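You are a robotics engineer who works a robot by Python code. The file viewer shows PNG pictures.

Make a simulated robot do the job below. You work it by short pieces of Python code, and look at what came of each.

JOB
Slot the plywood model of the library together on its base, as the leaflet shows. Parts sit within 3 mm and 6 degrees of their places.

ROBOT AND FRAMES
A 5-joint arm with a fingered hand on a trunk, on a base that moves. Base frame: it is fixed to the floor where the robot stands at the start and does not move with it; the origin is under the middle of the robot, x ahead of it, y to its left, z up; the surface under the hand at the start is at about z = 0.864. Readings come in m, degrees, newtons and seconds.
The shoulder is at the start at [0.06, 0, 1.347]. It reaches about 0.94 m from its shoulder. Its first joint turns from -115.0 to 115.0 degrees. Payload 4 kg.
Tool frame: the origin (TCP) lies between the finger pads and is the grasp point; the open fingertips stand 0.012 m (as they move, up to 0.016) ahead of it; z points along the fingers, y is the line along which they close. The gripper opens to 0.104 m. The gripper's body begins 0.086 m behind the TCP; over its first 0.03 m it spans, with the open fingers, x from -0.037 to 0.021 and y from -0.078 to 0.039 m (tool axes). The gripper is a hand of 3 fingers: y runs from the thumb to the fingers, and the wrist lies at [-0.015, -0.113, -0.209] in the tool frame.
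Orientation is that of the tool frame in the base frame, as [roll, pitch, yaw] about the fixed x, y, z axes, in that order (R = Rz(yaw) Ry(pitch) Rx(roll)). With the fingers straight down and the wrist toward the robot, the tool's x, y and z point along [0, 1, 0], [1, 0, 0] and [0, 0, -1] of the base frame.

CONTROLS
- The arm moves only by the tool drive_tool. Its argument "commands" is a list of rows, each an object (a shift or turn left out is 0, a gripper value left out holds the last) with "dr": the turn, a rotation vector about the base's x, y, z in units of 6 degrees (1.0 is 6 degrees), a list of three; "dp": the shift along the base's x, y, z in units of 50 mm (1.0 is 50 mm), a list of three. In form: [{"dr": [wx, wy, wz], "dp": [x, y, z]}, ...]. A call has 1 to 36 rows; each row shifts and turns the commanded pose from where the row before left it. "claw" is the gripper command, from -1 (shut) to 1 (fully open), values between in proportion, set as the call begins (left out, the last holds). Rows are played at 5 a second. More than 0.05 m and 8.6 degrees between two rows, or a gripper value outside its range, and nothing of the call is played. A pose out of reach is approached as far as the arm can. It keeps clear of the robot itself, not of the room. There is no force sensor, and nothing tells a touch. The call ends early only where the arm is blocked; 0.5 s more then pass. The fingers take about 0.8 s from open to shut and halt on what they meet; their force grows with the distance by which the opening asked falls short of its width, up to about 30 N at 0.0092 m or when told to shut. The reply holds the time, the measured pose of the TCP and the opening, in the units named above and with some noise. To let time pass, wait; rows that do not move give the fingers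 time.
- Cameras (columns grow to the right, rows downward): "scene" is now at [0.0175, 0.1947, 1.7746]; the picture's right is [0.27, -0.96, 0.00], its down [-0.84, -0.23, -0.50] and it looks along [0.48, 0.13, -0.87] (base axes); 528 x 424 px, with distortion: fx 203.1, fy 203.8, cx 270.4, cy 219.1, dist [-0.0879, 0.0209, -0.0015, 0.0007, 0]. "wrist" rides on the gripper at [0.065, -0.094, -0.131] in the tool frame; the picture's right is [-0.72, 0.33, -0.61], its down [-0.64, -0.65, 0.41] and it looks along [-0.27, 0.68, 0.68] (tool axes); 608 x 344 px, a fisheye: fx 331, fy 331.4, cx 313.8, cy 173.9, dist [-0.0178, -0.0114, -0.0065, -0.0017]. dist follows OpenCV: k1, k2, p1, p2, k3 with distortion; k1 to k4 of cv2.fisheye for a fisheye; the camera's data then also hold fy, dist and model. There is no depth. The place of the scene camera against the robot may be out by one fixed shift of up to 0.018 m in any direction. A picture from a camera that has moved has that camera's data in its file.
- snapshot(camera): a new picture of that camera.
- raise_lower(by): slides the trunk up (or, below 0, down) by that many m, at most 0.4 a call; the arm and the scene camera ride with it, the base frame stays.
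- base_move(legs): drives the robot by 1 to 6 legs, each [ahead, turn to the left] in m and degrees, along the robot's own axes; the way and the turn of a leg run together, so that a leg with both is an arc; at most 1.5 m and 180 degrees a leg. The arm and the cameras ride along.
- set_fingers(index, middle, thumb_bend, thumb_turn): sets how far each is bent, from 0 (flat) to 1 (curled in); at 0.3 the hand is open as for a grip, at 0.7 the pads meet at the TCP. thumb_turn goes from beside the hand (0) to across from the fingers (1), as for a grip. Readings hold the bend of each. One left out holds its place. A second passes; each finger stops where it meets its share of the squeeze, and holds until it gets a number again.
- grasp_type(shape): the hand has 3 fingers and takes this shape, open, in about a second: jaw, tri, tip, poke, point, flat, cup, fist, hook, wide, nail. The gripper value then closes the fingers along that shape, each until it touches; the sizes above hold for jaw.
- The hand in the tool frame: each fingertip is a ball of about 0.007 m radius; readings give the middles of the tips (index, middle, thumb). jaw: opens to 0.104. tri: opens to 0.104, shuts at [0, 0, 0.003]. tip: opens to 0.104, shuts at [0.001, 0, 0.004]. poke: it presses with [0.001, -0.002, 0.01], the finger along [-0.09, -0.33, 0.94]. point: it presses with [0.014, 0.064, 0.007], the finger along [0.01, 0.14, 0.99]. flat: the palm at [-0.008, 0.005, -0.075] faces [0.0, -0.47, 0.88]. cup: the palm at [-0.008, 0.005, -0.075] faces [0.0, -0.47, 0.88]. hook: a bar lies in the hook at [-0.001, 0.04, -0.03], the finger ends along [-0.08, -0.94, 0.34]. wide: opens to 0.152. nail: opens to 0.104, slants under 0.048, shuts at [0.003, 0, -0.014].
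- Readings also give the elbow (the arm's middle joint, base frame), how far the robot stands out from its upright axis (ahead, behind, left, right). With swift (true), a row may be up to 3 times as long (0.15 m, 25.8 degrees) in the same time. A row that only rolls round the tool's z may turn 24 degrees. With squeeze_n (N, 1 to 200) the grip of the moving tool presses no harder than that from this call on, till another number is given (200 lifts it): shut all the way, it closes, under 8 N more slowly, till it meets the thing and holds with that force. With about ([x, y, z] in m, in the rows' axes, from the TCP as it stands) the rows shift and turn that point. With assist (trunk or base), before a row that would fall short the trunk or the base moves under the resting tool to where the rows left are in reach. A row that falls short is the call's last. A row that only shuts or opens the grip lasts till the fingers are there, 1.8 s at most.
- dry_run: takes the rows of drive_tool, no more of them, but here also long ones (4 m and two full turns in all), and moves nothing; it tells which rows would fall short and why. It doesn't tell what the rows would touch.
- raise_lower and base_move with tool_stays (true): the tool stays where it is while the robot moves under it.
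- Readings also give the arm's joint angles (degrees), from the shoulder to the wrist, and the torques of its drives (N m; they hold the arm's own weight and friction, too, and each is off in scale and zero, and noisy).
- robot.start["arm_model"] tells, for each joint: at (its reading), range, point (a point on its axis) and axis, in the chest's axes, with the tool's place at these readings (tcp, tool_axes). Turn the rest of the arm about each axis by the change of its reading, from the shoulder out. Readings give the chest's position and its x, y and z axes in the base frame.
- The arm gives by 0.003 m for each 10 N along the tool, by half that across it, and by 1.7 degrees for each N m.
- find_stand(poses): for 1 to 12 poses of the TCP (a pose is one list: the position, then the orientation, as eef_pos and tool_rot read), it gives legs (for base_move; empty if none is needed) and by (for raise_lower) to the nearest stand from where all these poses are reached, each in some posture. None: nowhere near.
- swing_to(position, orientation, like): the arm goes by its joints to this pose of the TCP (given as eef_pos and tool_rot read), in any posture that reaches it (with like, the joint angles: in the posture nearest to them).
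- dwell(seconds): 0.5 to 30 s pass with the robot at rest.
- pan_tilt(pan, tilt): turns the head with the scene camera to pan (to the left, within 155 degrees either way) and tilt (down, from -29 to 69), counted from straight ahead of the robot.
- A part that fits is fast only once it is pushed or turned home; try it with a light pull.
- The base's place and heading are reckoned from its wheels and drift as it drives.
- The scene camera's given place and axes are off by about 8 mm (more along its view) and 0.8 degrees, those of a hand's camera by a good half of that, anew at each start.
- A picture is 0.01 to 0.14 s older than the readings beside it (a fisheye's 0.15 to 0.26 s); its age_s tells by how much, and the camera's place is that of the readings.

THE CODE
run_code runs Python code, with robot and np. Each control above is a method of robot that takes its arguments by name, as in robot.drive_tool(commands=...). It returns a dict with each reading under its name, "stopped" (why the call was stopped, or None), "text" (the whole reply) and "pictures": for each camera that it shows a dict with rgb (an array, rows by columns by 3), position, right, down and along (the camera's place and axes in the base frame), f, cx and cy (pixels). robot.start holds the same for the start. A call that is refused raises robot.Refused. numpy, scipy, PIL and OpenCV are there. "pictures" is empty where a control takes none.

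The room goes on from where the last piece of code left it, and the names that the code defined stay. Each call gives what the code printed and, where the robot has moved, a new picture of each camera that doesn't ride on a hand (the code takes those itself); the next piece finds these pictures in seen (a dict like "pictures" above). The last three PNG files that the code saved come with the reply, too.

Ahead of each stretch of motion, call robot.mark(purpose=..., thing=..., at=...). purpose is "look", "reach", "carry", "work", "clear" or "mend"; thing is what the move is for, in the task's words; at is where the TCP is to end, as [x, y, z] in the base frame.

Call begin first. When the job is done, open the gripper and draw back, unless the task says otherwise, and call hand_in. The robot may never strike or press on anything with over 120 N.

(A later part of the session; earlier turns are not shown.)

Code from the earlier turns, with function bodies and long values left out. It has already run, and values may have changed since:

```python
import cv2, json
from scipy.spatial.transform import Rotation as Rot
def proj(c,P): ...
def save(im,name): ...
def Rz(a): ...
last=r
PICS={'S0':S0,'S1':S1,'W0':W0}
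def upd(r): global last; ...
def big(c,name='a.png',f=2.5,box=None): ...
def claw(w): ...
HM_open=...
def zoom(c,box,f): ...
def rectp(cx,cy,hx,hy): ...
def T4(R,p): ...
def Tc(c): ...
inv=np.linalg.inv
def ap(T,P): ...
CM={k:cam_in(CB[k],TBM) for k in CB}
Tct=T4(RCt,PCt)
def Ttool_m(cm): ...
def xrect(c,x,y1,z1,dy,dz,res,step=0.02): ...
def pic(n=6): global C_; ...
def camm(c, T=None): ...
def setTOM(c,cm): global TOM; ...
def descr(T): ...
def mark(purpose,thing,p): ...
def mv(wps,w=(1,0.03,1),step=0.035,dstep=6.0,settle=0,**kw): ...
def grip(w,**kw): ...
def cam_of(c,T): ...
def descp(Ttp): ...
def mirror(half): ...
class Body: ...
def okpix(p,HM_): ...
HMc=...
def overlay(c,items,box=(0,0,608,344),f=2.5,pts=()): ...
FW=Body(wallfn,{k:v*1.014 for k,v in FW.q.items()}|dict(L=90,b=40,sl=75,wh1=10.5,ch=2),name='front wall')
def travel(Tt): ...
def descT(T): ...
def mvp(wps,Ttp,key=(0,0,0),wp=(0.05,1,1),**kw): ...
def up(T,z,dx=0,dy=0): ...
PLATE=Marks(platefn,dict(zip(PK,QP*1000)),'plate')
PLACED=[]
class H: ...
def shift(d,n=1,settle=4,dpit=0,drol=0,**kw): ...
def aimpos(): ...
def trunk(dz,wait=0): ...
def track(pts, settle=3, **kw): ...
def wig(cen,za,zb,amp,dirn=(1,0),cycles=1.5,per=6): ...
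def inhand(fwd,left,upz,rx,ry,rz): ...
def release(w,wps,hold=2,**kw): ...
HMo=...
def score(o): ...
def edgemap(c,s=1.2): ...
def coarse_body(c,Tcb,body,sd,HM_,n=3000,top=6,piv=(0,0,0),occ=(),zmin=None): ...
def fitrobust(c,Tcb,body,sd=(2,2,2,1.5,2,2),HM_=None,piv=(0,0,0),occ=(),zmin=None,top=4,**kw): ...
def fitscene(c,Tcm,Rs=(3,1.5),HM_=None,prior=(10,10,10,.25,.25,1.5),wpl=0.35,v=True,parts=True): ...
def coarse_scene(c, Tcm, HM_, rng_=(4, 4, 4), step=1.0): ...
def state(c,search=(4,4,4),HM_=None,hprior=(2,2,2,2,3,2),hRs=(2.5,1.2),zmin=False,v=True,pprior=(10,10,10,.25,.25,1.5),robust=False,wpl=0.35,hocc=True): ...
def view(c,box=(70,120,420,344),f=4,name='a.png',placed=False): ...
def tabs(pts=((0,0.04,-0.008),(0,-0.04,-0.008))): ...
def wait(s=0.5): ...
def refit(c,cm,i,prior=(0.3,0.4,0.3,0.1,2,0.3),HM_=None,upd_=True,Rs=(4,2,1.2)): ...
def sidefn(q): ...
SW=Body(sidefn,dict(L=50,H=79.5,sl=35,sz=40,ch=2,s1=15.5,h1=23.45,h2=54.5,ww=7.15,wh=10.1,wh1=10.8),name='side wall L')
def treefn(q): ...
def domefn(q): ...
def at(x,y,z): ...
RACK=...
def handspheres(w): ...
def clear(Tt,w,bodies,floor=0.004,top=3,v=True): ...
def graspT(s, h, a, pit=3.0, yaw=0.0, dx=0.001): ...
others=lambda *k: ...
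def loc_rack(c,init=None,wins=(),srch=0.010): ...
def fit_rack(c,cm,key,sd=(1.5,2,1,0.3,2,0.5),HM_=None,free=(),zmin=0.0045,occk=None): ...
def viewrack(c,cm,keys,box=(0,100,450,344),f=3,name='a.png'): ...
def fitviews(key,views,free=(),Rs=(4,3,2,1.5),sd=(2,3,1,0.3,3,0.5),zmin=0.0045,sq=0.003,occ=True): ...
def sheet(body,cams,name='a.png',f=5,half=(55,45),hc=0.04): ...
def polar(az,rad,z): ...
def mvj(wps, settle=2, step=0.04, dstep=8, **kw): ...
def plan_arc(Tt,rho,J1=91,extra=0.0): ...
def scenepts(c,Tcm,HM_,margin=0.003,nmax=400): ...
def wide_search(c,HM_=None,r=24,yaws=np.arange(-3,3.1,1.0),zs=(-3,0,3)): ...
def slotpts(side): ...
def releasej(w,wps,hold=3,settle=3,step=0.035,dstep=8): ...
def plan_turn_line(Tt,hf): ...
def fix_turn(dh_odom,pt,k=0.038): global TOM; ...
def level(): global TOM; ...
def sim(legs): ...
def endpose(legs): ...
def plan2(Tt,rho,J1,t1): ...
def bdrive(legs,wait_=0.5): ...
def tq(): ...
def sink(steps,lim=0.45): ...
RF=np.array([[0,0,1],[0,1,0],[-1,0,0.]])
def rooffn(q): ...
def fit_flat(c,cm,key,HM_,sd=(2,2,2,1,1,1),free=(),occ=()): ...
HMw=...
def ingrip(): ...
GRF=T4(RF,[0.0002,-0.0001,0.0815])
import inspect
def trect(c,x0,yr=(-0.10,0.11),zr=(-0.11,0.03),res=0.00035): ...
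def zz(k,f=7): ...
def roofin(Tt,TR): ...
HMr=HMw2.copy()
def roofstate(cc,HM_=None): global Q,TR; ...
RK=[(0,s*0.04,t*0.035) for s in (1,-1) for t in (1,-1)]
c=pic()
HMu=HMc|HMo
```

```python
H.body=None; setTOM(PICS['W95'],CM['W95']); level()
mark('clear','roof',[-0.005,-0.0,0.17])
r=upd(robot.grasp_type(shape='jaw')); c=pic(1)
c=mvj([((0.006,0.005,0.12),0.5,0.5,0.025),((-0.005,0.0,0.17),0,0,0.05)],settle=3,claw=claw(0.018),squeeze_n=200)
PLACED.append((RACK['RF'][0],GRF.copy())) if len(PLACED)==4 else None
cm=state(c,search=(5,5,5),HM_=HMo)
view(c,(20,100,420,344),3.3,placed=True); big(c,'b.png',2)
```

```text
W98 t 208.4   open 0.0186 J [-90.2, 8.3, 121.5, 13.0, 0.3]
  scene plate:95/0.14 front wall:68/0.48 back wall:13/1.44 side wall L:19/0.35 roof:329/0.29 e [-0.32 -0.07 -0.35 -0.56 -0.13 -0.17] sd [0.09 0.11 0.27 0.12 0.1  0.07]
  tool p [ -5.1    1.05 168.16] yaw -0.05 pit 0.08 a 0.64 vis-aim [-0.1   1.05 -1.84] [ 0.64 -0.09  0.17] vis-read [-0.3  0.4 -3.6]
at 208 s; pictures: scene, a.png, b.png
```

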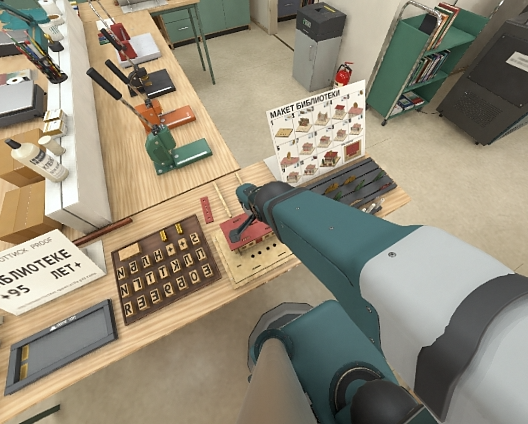

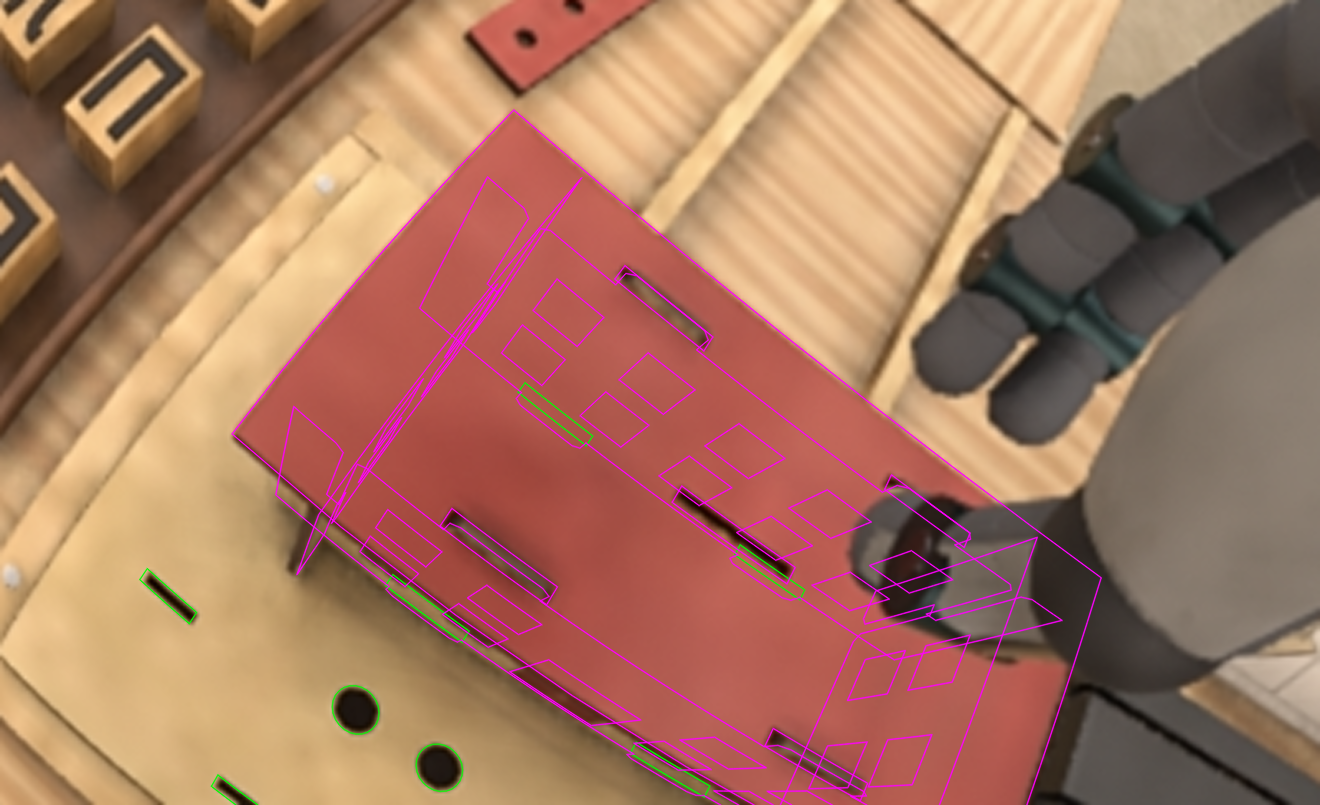

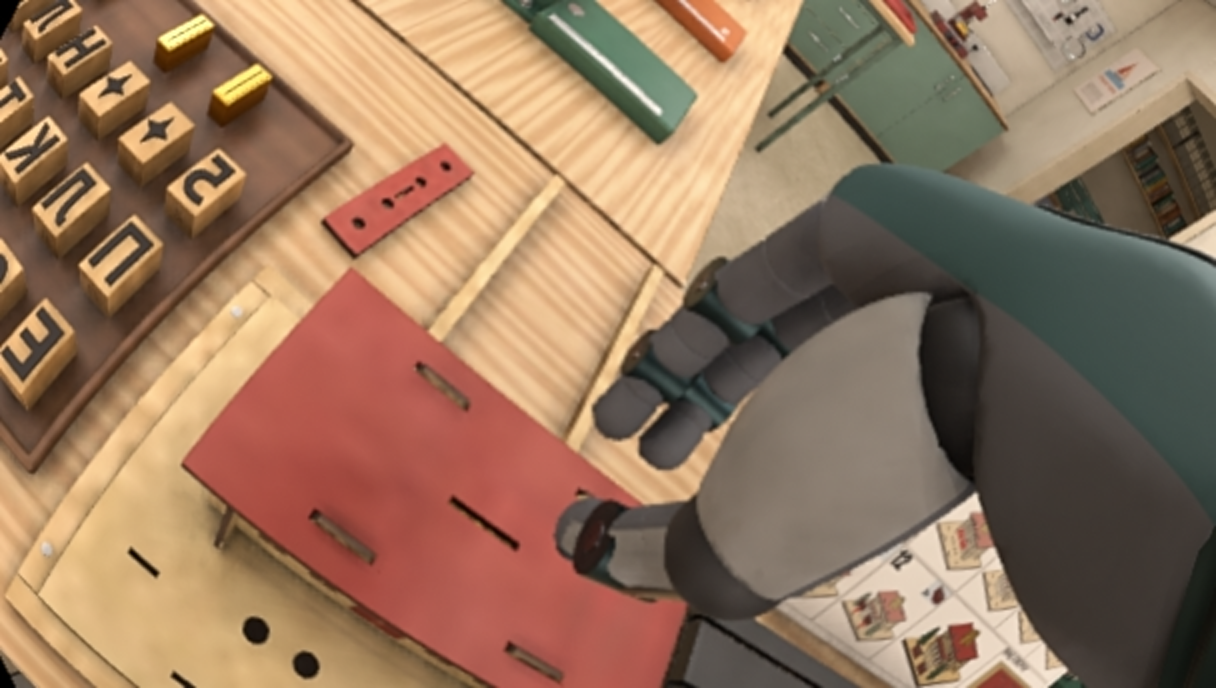

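```python
level()
def meas(c,body,T0,HM_,sd=(2,2,3,1,1,1),excl=None,free=()):
    global PLACED
    keep=PLACED; PLACED=[x for x in keep if x[0] is not body]
    hb,ht=H.body,getattr(H,'Tcb',None); T=Tc(CM[c['name']]); H.body=body; H.Tcb=inv(T0)@T
    try:
        H.Tcb,o,_=fitrobust(c,H.Tcb,body,sd=sd,HM_=HM_,free=free)
        T,_=fitscene(c,T,HM_=HM_,prior=(10,10,10,.25,.25,1.5),parts=False); Tp=T@inv(H.Tcb)
    finally: PLACED=keep; H.body,H.Tcb=hb,ht
    return Tp,T,o
CM[c['name']]=camm(c)
Tp,T,o=meas(c,RACK['RF'][0],GRF,HMo); print(descT(T4(Tp[:3,:3]@RF.T,Tp[:3,3]))); print(descr(T@inv(Tct)))
save(np.hstack([zoom(c,(145,245,200,290),10),zoom(c,(195,170,250,215),10)]),'a.png')
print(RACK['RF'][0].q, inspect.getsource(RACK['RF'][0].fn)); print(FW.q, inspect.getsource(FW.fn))
```

```text
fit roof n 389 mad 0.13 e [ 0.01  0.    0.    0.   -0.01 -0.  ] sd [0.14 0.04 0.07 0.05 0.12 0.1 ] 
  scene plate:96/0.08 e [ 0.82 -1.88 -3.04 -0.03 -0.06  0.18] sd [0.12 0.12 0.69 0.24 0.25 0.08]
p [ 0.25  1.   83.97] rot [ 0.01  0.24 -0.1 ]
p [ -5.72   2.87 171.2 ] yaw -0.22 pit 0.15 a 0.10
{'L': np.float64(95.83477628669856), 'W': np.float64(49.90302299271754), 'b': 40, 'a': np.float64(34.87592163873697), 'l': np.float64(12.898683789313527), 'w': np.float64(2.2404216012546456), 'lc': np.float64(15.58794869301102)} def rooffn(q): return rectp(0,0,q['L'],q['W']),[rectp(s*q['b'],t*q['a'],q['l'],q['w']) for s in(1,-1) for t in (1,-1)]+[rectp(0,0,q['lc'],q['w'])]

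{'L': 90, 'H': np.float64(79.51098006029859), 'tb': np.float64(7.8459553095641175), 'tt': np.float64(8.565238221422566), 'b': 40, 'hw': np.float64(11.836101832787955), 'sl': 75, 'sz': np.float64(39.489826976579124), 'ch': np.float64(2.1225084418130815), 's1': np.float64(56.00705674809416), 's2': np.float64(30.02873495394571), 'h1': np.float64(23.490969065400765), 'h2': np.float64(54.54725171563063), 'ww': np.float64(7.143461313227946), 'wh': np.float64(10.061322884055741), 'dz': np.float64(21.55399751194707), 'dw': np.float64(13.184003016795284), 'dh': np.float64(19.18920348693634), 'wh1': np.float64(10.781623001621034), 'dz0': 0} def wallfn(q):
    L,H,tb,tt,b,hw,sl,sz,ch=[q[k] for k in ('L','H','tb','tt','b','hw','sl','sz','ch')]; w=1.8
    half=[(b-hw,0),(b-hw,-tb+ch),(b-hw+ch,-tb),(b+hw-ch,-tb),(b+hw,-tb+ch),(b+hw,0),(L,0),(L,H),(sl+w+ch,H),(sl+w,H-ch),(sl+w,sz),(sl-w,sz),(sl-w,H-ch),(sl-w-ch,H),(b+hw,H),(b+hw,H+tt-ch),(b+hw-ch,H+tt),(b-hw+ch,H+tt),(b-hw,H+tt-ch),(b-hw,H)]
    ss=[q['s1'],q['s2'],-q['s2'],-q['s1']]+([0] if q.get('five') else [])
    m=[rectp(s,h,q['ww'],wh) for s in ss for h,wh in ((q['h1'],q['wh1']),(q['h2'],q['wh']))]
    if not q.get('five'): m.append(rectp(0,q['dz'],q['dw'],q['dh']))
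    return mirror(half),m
at 208 s; pictures: a.png
```

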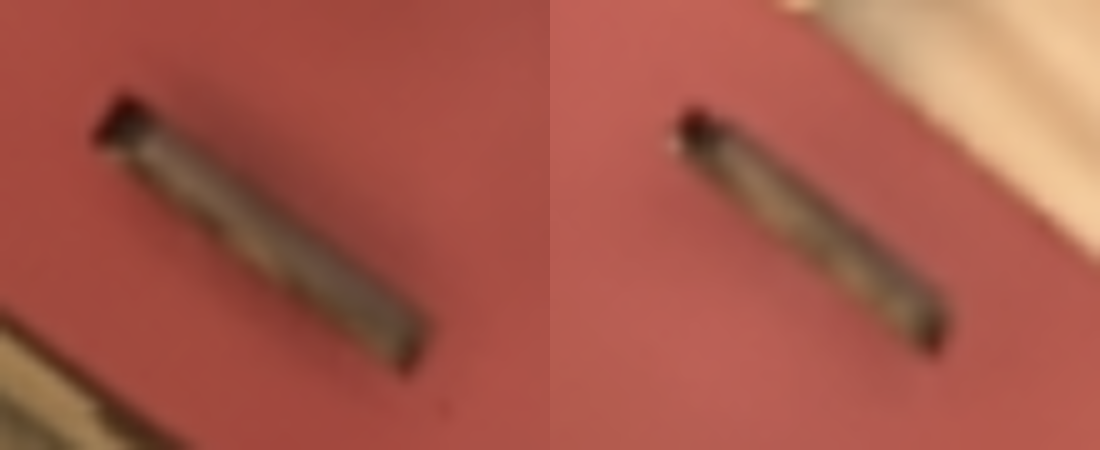

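```python
print(SW.q)
ROOFB=RACK['RF'][0]
def meas2(c,T,body,T0,HM_,use,sd=(2,2,3,1,1,1),tilt=.15):
    global PLACED
    keep=PLACED; hb,ht=H.body,getattr(H,'Tcb',None); H.body=body; H.Tcb=inv(T0)@T
    try:
        H.Tcb,o,_=fitrobust(c,H.Tcb,body,sd=sd,HM_=HM_)
        T=T0@H.Tcb
        PLACED=[keep[i] for i in use]
        T=coarse_scene(c,T,HM_,(3,3,3))
        T,_=fitscene(c,T,HM_=HM_,prior=(10,10,10,tilt,tilt,1.5),wpl=0.7); Tp=T@inv(H.Tcb)
    finally: PLACED=keep; H.body,H.Tcb=hb,ht
    print(c['name'],descT(T4(Tp[:3,:3]@RF.T,Tp[:3,3])),'| tool',descr(T@inv(Tct))); return Tp,T
for k,hm in (('W96',HMu),('W97',HM_open|HMw),('W98',HMo)):
    T0=Tc(CM['W95']) if k!='W98' else Tc(CM[k])
    Tp,T=meas2(PICS[k],T0,ROOFB,up(GRF,0.0015),hm,[0] if k!='W98' else [])
    if k=='W96': T96,Tp96=T,Tp
c96=PICS['W96']
its=[(ROOFB,inv(Tp96)@T96,(0,255,255)),(PLATE,T96,(0,255,0))]+[(b,inv(Tp_)@T96,(255,0,255)) for b,Tp_ in PLACED[:3]]
save(np.hstack([overlay(c96,its,(165,230,245,300),9),overlay(c96,its,(235,130,305,200),9)]),'a.png')
save(np.hstack([zoom(c96,(165,230,245,300),9),zoom(c96,(235,130,305,200),9)]),'b.png')
```

```text
{'L': 50, 'H': np.float64(78.89971183121618), 'sl': np.float64(35.01467413310595), 'sz': np.float64(39.670190546414666), 'ch': np.float64(2.568721482276116), 's1': np.float64(15.00048643474804), 'h1': np.float64(23.378806743046724), 'h2': np.float64(54.17994662548616), 'ww': np.float64(7.209436052747788), 'wh': np.float64(9.991580406481907), 'wh1': np.float64(10.642176818135063)}
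  fit roof n 366 mad 0.11 e [-0.   -0.   -0.   -0.    0.01  0.  ] sd [0.08 0.03 0.06 0.04 0.08 0.06] 
  scene plate:63/0.11 front wall:105/0.18 e [ 0.16  0.17 -0.26 -0.11 -0.21  0.14] sd [0.09 0.09 0.41 0.14 0.08 0.06]
W96 p [ 1.35  0.55 85.26] rot [ 0.11  0.21 -0.14] | tool p [ 5.72  6.12 97.68] yaw -0.30 pit 0.84 a 0.53
  fit roof n 413 mad 0.15 e [-0. -0. -0.  0.  0.  0.] sd [0.09 0.03 0.06 0.04 0.08 0.06] 
  scene plate:63/0.09 front wall:105/0.27 e [ 0.49  0.02 -2.77 -0.07 -0.18  0.08] sd [0.1  0.09 0.45 0.14 0.09 0.06]
W97 p [-0.03  0.77 84.77] rot [ 0.07  0.18 -0.08] | tool p [ 6.1   6.35 96.57] yaw -0.15 pit 0.92 a 0.53
  fit roof n 389 mad 0.13 e [ 0.01  0.    0.   -0.   -0.01 -0.  ] sd [0.14 0.04 0.07 0.05 0.12 0.1 ] 
  scene plate:96/0.08 e [ 0.31  0.9  -1.16 -0.01 -0.03  0.11] sd [0.12 0.12 0.66 0.15 0.15 0.08]
W98 p [-0.07  0.99 84.16] rot [ 0.01  0.03 -0.11] | tool p [ -6.37   2.85 171.37] yaw -0.23 pit 0.37 a 0.11
at 208 s; pictures: a.png, b.png
```

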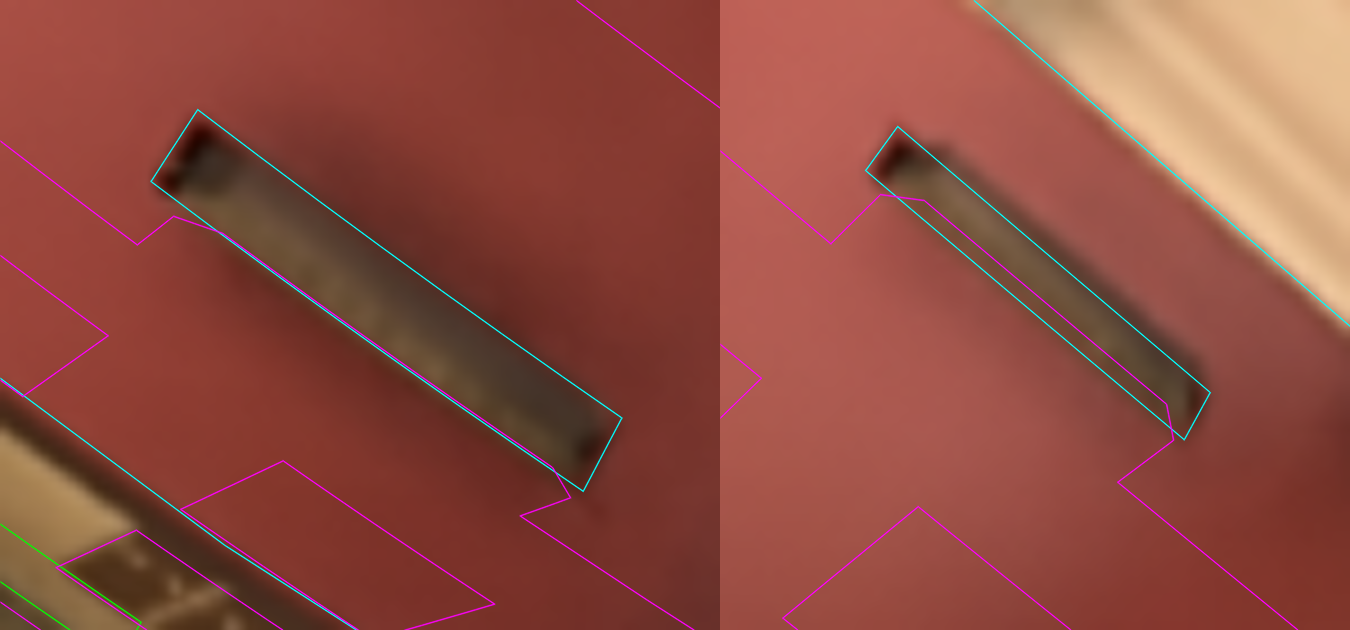

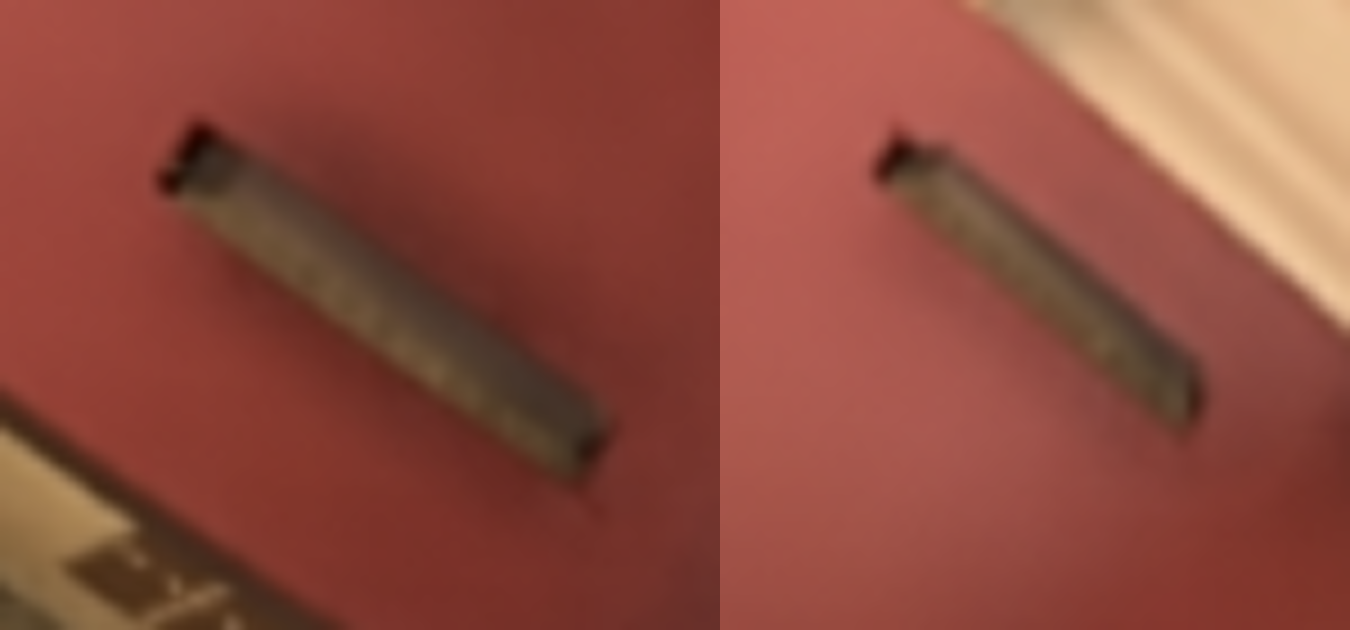

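```python
def edgeview(k,T0,HM_,zr=(-0.012,0.006),yr=(0.10,0.02),res=0.0001):
    cc=PICS[k]; cm_=CM[k] if k in CM else camm(cc)
    Tcb,o,_=fitrobust(cc,inv(T0)@Tc(cm_),ROOFB,sd=(3,3,3,2,2,2),HM_=HM_)
    cb=cam_of(cc,T4(RF,[0,0,0])@Tcb)   # roof frame with model axes
    ys=np.arange(yr[0],yr[1],-res); zs=np.arange(zr[1],zr[0],-res); Y,Z=np.meshgrid(ys,zs)
    P=np.c_[np.full(Y.size,-0.0499),Y.ravel(),Z.ravel()]; uv=proj(cb,P).reshape(Y.shape+(2,)).astype(np.float32)
    im=cv2.remap(np.ascontiguousarray(cc['rgb']).astype(np.uint8),uv[...,0],uv[...,1],cv2.INTER_CUBIC)
    print(k,'cam',cb['position'].round(3))
    for z in np.arange(-0.0105,0.005,0.003):
        v=int((zr[1]-z)/res); cv2.line(im,(0,v),(25,v),(0,255,255),1); cv2.putText(im,'%.1f'%(z*1e3-1.5),(28,v+4),0,0.4,(0,255,255),1)
    return im
T74=T4(Rz(-1)@RF,[0.2245,-0.055,0.003])
ims=[edgeview('W74',T74,HMo),edgeview('W98',up(GRF,0.002)@np.eye(4),HMo),edgeview('W81',T4(Rot.from_rotvec(np.radians([6.42,-0.06,-3.75])).as_matrix()@RF,[0.2004,-0.0624,0.0021]),HMc) if 0 else edgeview('W87',T4(Rz(-1.76)@RF,[0.1986,-0.0193,0.004]),HMr)]
save(np.vstack(ims),'a.png')
```

```text
fit roof n 225 mad 0.18 e [ 0.75  0.11  0.78  0.01 -0.14 -0.01] sd [1.98 0.32 2.07 0.25 0.36 0.25] 
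W74 cam [-0.318  0.052  0.305]
  fit roof n 389 mad 0.13 e [ 0.  0.  0.  0. -0. -0.] sd [0.14 0.04 0.07 0.05 0.12 0.1 ] 
W98 cam [-0.097  0.064  0.21 ]
  fit roof n 376 mad 0.15 e [ 0.  0.  0. -0.  0.  0.] sd [0.11 0.03 0.06 0.04 0.07 0.08] 
W87 cam [-0.09   0.066  0.122]
at 208 s; pictures: a.png
```

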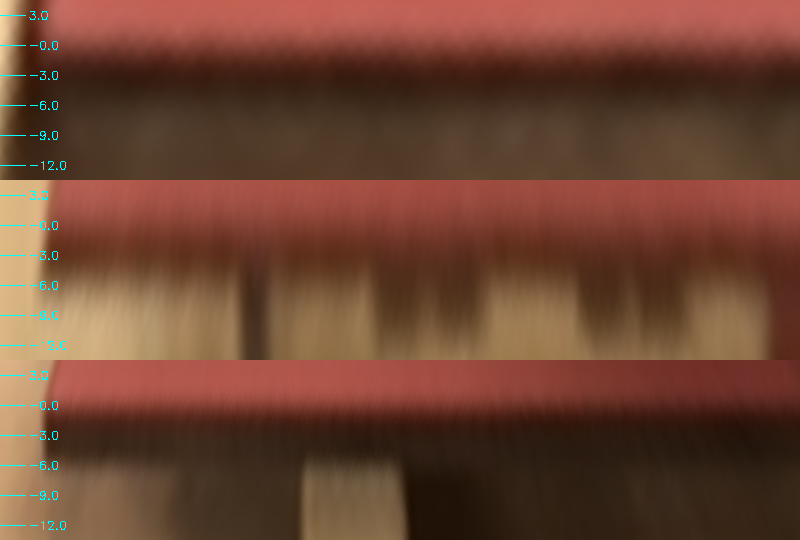

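```python
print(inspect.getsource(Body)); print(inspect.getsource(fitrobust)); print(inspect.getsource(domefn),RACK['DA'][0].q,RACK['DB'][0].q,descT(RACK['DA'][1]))
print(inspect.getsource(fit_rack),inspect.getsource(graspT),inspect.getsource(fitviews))
```

```text
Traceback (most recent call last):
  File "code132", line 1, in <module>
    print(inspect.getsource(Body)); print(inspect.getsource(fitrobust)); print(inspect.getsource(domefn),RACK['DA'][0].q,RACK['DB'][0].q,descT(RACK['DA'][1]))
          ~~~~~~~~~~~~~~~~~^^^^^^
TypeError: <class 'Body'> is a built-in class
at 208 s; pictures: none, as the robot has not moved
```

```python
print(RACK['DA'][0].q,RACK['DB'][0].q,descT(RACK['DA'][1]))
```

```text
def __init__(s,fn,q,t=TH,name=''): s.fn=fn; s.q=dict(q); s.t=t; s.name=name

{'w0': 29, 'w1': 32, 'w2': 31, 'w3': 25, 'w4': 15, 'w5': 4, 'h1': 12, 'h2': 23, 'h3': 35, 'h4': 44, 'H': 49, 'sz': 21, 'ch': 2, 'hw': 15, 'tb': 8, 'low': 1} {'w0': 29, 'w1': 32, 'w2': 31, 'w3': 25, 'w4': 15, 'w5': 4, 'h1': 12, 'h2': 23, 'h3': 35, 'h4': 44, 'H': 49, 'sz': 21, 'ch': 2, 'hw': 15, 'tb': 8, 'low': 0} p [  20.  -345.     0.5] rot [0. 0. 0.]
at 208 s; pictures: none, as the robot has not moved
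```

```python
def rooffn(q): return rectp(0,0,q['L'],q['W']),[rectp(s*q['b'],t*q['a'],q['l'],q['w']) for s in(1,-1) for t in (1,-1)]+[rectp(0,0,q['lc'],q['wc'])]
ROOFB.fn=rooffn; ROOFB.q['wc']=1.8; ROOFB.t=0.006
Tp,T,o=meas(c,ROOFB,up(GRF,0.001),HMo,free=('L','W','w','wc','lc','l','a')); print(descT(T4(Tp[:3,:3]@RF.T,Tp[:3,3])))
GRF=T4(Rz(-0.1)@RF,[0.0,0.0006,0.083]); PLACED[4]=(ROOFB,GRF); RACK.pop('RF',None)
cm=state(c,search=(3,3,3),HM_=HMo)
level()
Tg=RACK['DA'][1]@graspT(0.003,0.036,0); s=travel(Tg)
mark('reach','dome A',Tg[:3,3])
c=bdrive([[s,0]])
cm=camm(c); CM[c['name']]=cm; print(descr(Ttool_m(cm)))
big(c,'a.png',2)
```

```text
fit roof n 416 mad 0.09 e [ 0.33 -0.07  0.23 -0.04  0.4  -0.  ] sd [0.52 0.14 0.25 0.05 0.21 0.1 ] {'L': 95.96, 'W': 50.13, 'w': 2.64, 'wc': 1.79, 'lc': 15.69, 'l': 12.99, 'a': 35.38}
  scene plate:96/0.08 e [ 0.82 -1.88 -3.04 -0.03 -0.06  0.18] sd [0.12 0.12 0.69 0.24 0.25 0.08]
p [ 0.49  0.92 82.19] rot [ 0.02  0.7  -0.05]
  scene plate:97/0.09 front wall:64/0.30 back wall:25/0.14 side wall L:18/0.90 roof:341/0.19 e [-0.08 -0.87 -0.91 -0.25  0.16  0.21] sd [0.08 0.1  0.21 0.1  0.09 0.06]
  tool p [ -6.5    2.19 172.06] yaw -0.25 pit 0.38 a 0.33 vis-aim [-1.5   2.19  2.06] [ 0.33 -0.38 -0.03] vis-read [-1.4  1.1  3.9]
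travel 0.3457 wrist radial 0.402 azimuth 0.00
W99 t 211.3   base [ -0.504    0.0486 -90.1806] -> [ -0.5063  -0.2918 -90.3766]
p [  -8.87 -337.11  170.3 ] yaw -0.37 pit 0.25 a 0.27
at 211 s; pictures: scene, a.png
```

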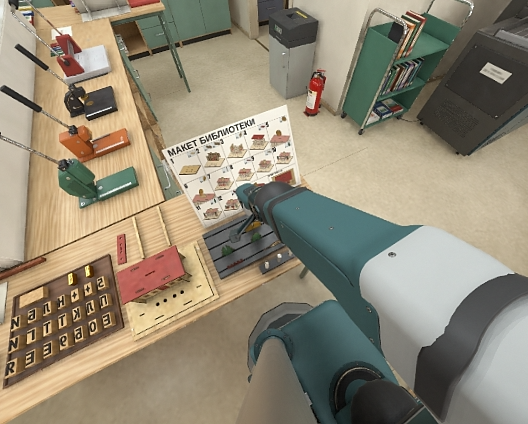

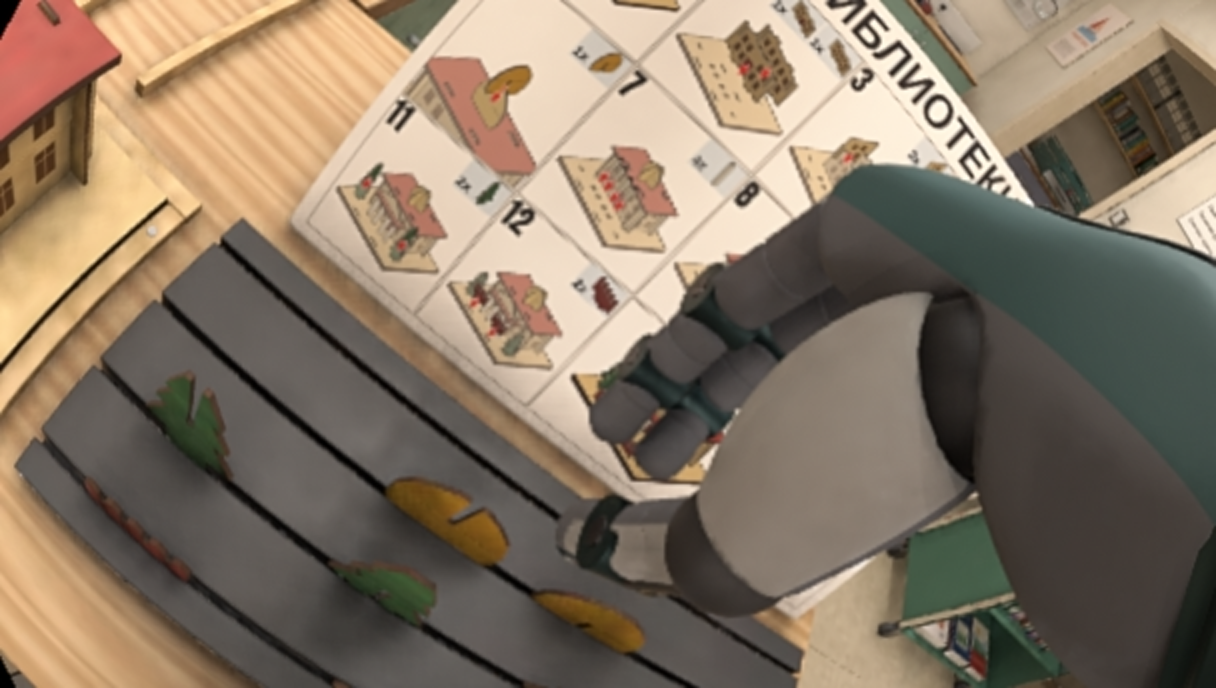

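```python
HM=HMo
cm=loc_rack(c)
save(xrect(cm,0.0185,-0.29,0.065,0.2,0.07,0.00018),'a.png')
```

```text
 vis p [  -7.05 -338.73  173.72] yaw -0.44 pit 0.17 a 0.28 n 52 med 0.13 sd [0.3  0.74 0.45 0.06 0.09 0.11]
at 211 s; pictures: a.png
```

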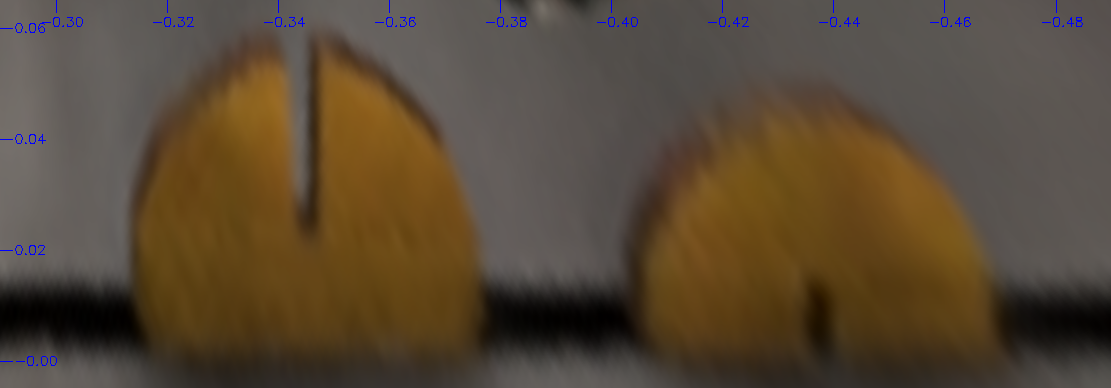

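```python
CM[c['name']]=cm; setTOM(c,cm)
HS=[0,8,16,24,31,38,44,49]
def domefn(q):
    t=[(q['w%d'%i],h) for i,h in enumerate(HS)]; w=1.8; ch=q['ch']
    if q['low']: half=[(q['hw']-2,-q['tb']),(q['hw'],-q['tb']+2),(q['hw'],0)]+t+[(7,q['H']-1.3),(w+0.6,q['H']),(w,q['H']-1),(w,q['sz'])]
    else: half=[(w,q['sz']),(w,ch),(w+ch,0)]+t+[(7,q['H']-1.3),(0.5,q['H'])]
    return mirror(half),[]
q0=dict(zip(['w%d'%i for i in range(8)],[30,31.3,31.5,30.5,28.5,25,20,13.5])); q0.update(H=54,sz=22,ch=2,hw=15,tb=8)
RACK['DA']=(Body(domefn,{**q0,'low':1},name='dome A'),at(0.020,-0.3455,0.001)); RACK['DB']=(Body(domefn,{**q0,'low':0},name='dome B'),at(0.020,-0.4365,-0.007))
cand=[]
for k,v in CM.items():
    if k in PICS and 'r' in PICS[k]:
        q=proj(v,np.array([[0.02,-0.345,0.03],[0.02,-0.436,0.02]])); ok=okpix(q,HMo)
        if ok.any() and v['position'][1]<-0.1: cand.append((k,v['position'].round(3).tolist(),ok.tolist(),PICS[k]['r']['opening']))
for x in cand: print(x)
```

```text
('W6', [-0.11, -0.372, 0.28], [True, True], 0.0233)
('W27', [-0.086, -0.45, 0.252], [True, True], 0.0224)
('W28', [-0.026, -0.438, 0.224], [True, True], 0.0224)
('W31', [-0.052, -0.438, 0.283], [True, True], 0.0)
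('W43', [-0.072, -0.108, 0.166], [True, False], 0.0156)
('W44', [-0.072, -0.12, 0.119], [True, False], 0.0127)
('W59', [-0.144, -0.385, 0.231], [False, True], 0.0168)
('W60', [-0.075, -0.433, 0.162], [False, True], 0.0115)
('W61', [-0.076, -0.432, 0.125], [False, True], 0.0115)
('W99', [-0.097, -0.276, 0.297], [True, True], 0.0175)
at 211 s; pictures: none, as the robot has not moved
```

```python
fr=tuple('w%d'%i for i in range(1,8))+('H','sz')
cams=fitviews('DA',[('W99',HMo),('W6',HMo),('W27',HMo)],free=fr,sd=(1,3,0.3,0.3,2,0.5))
RACK['DB'][0].q.update({k:RACK['DA'][0].q[k] for k in fr})
camsB=fitviews('DB',[('W99',HMo),('W6',HMo),('W60',HMo),('W27',HMo)],free=fr,sd=(1,3,1,0.3,2,0.5))
def crop(k,cb,body,f=6,hw=45):
    q=proj(cb,np.array([[0,0,0.025]]))[0]; b=np.array([q[0]-hw,q[1]-hw*.75,q[0]+hw,q[1]+hw*.75]).astype(int); b[2]=b[0]+2*hw; b[3]=b[1]+int(1.5*hw)
    return overlay(PICS[k],[(body,Tc(cb),(0,255,255))],b,f)
A=np.hstack([crop(k,cb,RACK['DA'][0],5) for k,cb in zip(('W99','W6','W27'),cams)]); B=np.hstack([crop(k,cb,RACK['DB'][0],5) for k,cb in zip(('W99','W6','W60'),camsB)])
save(np.vstack([A,B]),'a.png')
for pit in (0,3):
    for w in (0.012,0.016):
        Tg=RACK['DA'][1]@graspT(0.0055,0.043,0,pit); clear(Tg,w,others(['DA']))
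```

```text
dome A p [  20.42 -346.1     0.94] rot [ 0.25 -0.27 -0.37] [(60, 0.22), (60, 0.32), (84, 0.23)] {'w1': 30.4, 'w2': 31.4, 'w3': 30.4, 'w4': 28.4, 'w5': 24.6, 'w6': 18.9, 'w7': 12.9, 'H': 53.1, 'sz': 21.7}
dome B p [  20.02 -436.03   -6.81] rot [-0.04 -1.1  -0.27] [(39, 0.22), (48, 0.32), (108, 0.23), (63, 0.35)] {'w1': 31.5, 'w2': 30.5, 'w3': 31.0, 'w4': 28.8, 'w5': 25.3, 'w6': 19.9, 'w7': 14.0, 'H': 54.1, 'sz': 20.5}
  clear [(4.5, 'dome A', 'thumb'), (5.6, 'tree B1', 'thumb'), (29.0, 'floor', 'middle')]
  clear [(4.2, 'tree B1', 'thumb'), (6.5, 'dome A', 'thumb'), (29.0, 'floor', 'middle')]
  clear [(3.6, 'tree B1', 'thumb'), (4.3, 'dome A', 'thumb'), (28.6, 'floor', 'thumb')]
  clear [(2.4, 'tree B1', 'thumb'), (6.3, 'dome A', 'thumb'), (28.5, 'floor', 'thumb')]
at 211 s; pictures: a.png
```

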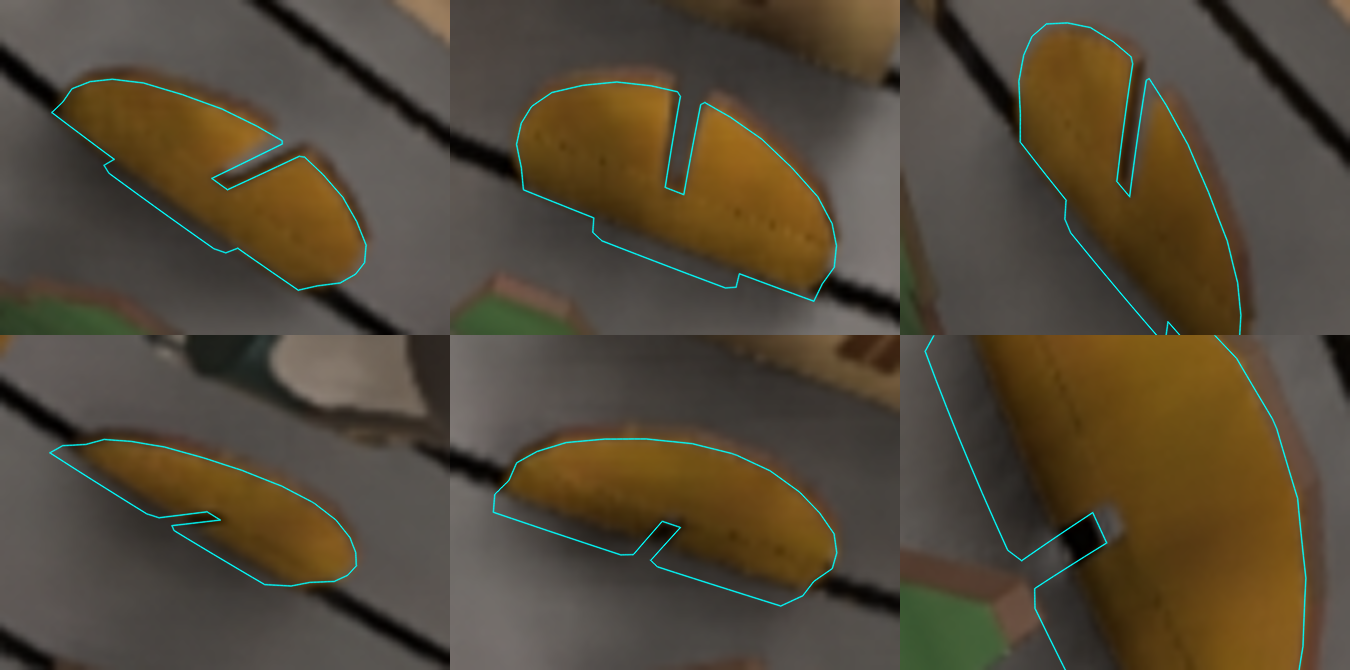

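```python
level()
gDA=graspT(0.0055,0.043,0,1.5); Tg=RACK['DA'][1]@gDA
mark('reach','dome A',Tg[:3,3])
c=mv([(Tg[:3,3]+[-0.003,0,0.06],Tg[:3,:3]),(Tg[:3,3]+[0,0,0.026],Tg[:3,:3],0.02)],settle=3,claw=claw(0.013))
cm=camm(c); CM[c['name']]=cm
T=fit_rack(c,cm,'DA',sd=(2,3,2,0.3,1,0.5))
print('tool in part',descr(inv(T)@Ttool_m(cm)))
viewrack(c,cm,['DA','TB1','TA1'],(100,170,400,344),4)
```

```text
W100 t 213.0   | rd-cmd [ 0.71 -0.93  1.53] [-0.06  0.25 -0.13] res [-0.   -0.23  0.  ] open 0.0126 tq [0.06, -14.41, -5.08, -0.73, 0.02]
  fit dome A n 66 mad 0.25 e [-0.    0.03 -0.17 -0.05  0.13  0.09] sd [0.71 0.46 1.13 0.3  0.55 0.39] 
   dome A p [  20.91 -346.72    1.37] rot [ 0.16  0.31 -0.23]
tool in part p [ 0.65  5.19 70.12] yaw -0.27 pit 1.83 a -0.19
at 213 s; pictures: scene, a.png
```

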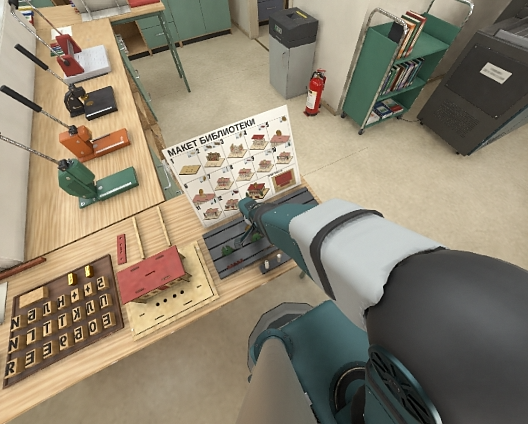

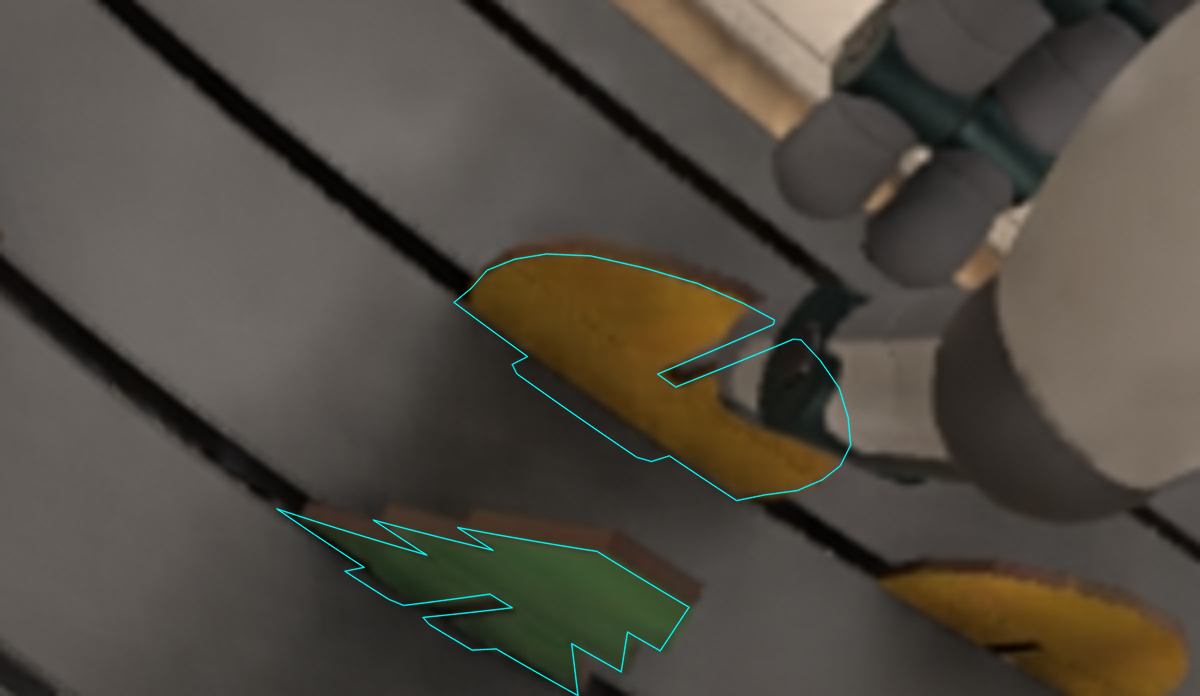

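```python
Tg=RACK['DA'][1]@gDA
c=mv([(Tg[:3,3],Tg[:3,:3],0.014)],settle=2)
c=grip(None,n=3,squeeze_n=16)
cm=camm(c); CM[c['name']]=cm; print('tool in part',descr(inv(RACK['DA'][1])@Ttool_m(cm)))
H.body=RACK['DA'][0]; H.body.piv=(0,0.0055,0.04); H.Tcb=inv(RACK['DA'][1])@Tc(cm); TDA0=RACK.pop('DA')[1]
GDA=T4(Rz(-0.1),[0.0,0.0006,0.086]); H.goal=GDA
mark('carry','dome A',(GDA@gDA)[:3,3])
c=mv([(Tg[:3,3]+[0,0,0.014],Tg[:3,:3],0.007),(Tg[:3,3]+[0,0,0.06],Tg[:3,:3],0.025),(Tg[:3,3]+[-0.015,0,0.118],Tg[:3,:3],0.035)],settle=3)
print(last['fingertips'])
H.Tcb,H.o,_=fitrobust(c,H.Tcb,H.body,sd=(1,1,1,3,5,4),piv=H.body.piv); H.Ttp=Tct@inv(H.Tcb); print(descp(H.Ttp))
save(overlay(c,[(H.body,H.Tcb,(0,255,255))],(200,170,380,320),7,[H.o]),'a.png')
```

```text
W101 t 213.9   | rd-cmd [ 0.3  -0.13 -0.44] [-0.02 -0.34 -0.26] res [ 0.   -0.19  0.  ] open 0.0126 tq [-0.26, -14.41, -4.55, -0.9, 0.06]
W102 t 215.4  open 0.0 [[0.0051, 0.0073, 0.0039], [-0.0114, 0.0074, 0.0038], [-0.0004, -0.0055, 0.0029]] [0.7, 0.7, 0.7, 1.0] tq [-0.42, -14.74, -4.83, -0.79, 0.06]
tool in part p [ 1.25  5.38 42.51] yaw -0.25 pit 1.81 a -0.21
W103 t 217.7   | rd-cmd [-1.67  0.09  1.3 ] [-0.21  0.23  0.31] res [ 0.  -0.2  0. ] open 0.0 tq [-0.46, -11.25, -6.58, -0.81, 0.06]
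[[0.0051, 0.0073, 0.0039], [-0.011, 0.0068, 0.0039], [-0.0004, -0.0055, 0.0029]]
  fit dome A n 95 mad 0.22 e [ 0.06  0.03 -0.11 -0.11  0.01  0.  ] sd [0.4  0.25 0.61 0.52 0.18 0.31] 
in hand (fwd,left,up) [ -3.19  -6.16 -42.43] rot xyz [-1.75  3.35 -3.61]
at 218 s; pictures: scene, a.png
```

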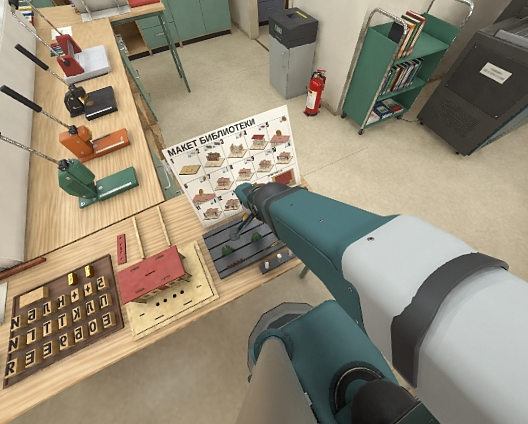

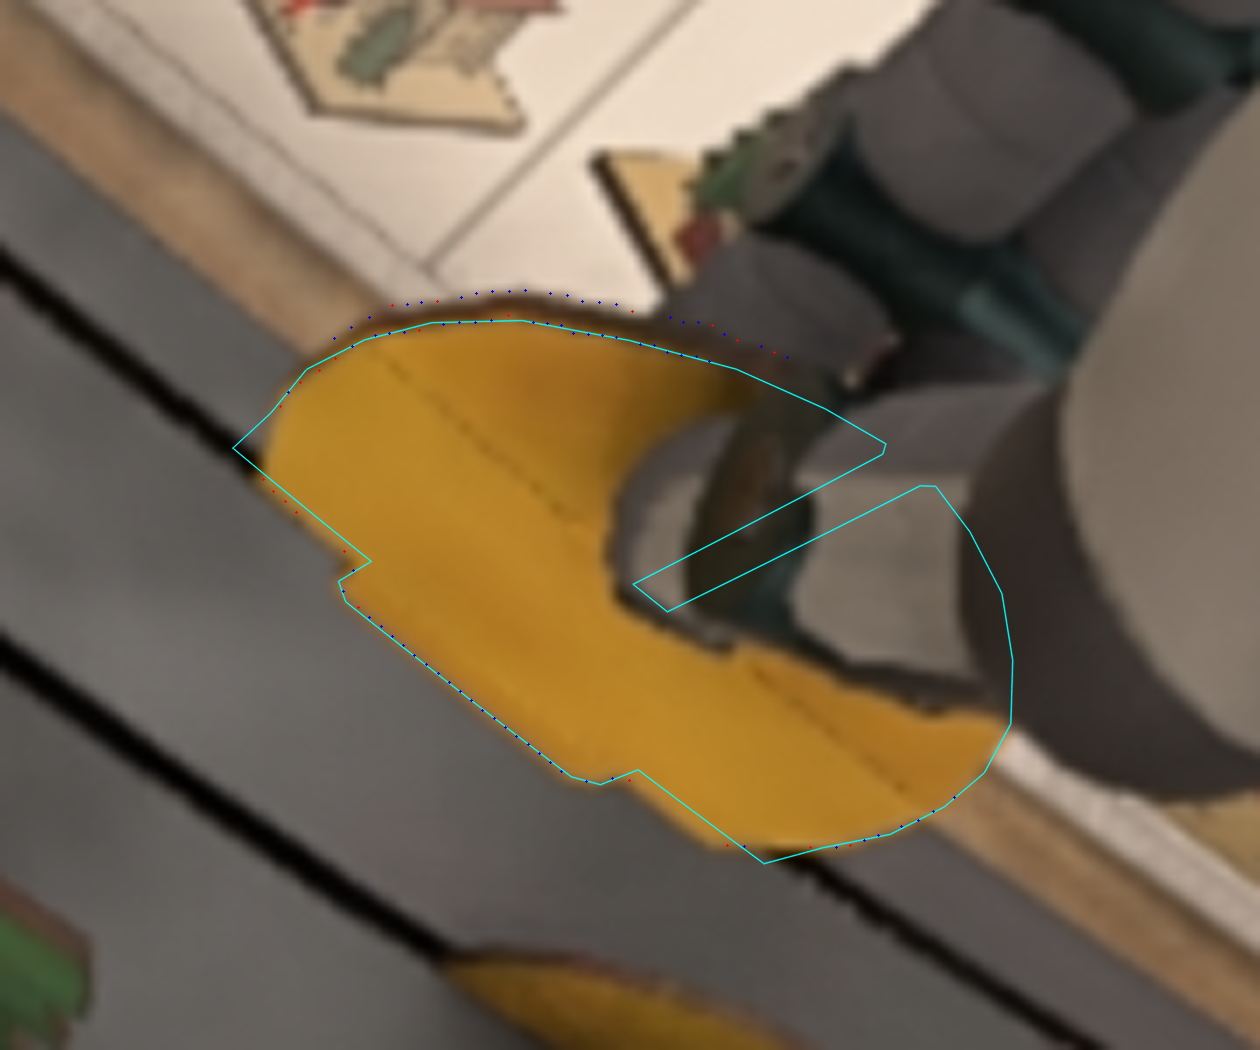

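```python
def face(k,Tcb,y1=0.04,z1=0.06,dy=0.08,dz=0.075,res=0.00017,t=0.003):
    return xrect(cam_of(PICS[k],Tcb),-t/2,y1,z1,dy,dz,res,0.01)
CM['W101']=camm(PICS['W101'])
ims=[face('W103',H.Tcb),face('W102',inv(TDA0)@Tc(CM['W102'])),face('W100',inv(TDA0)@Tc(CM['W100'])),face('W60',inv(RACK['DB'][1])@Tc(CM['W60'])),face('W61',inv(RACK['DB'][1])@Tc(CM['W61'])),face('W6',inv(TDA0)@Tc(CM['W6']))]
save(np.vstack([np.hstack(ims[:3]),np.hstack(ims[3:])]),'a.png')
```

```text
at 218 s; pictures: a.png
```

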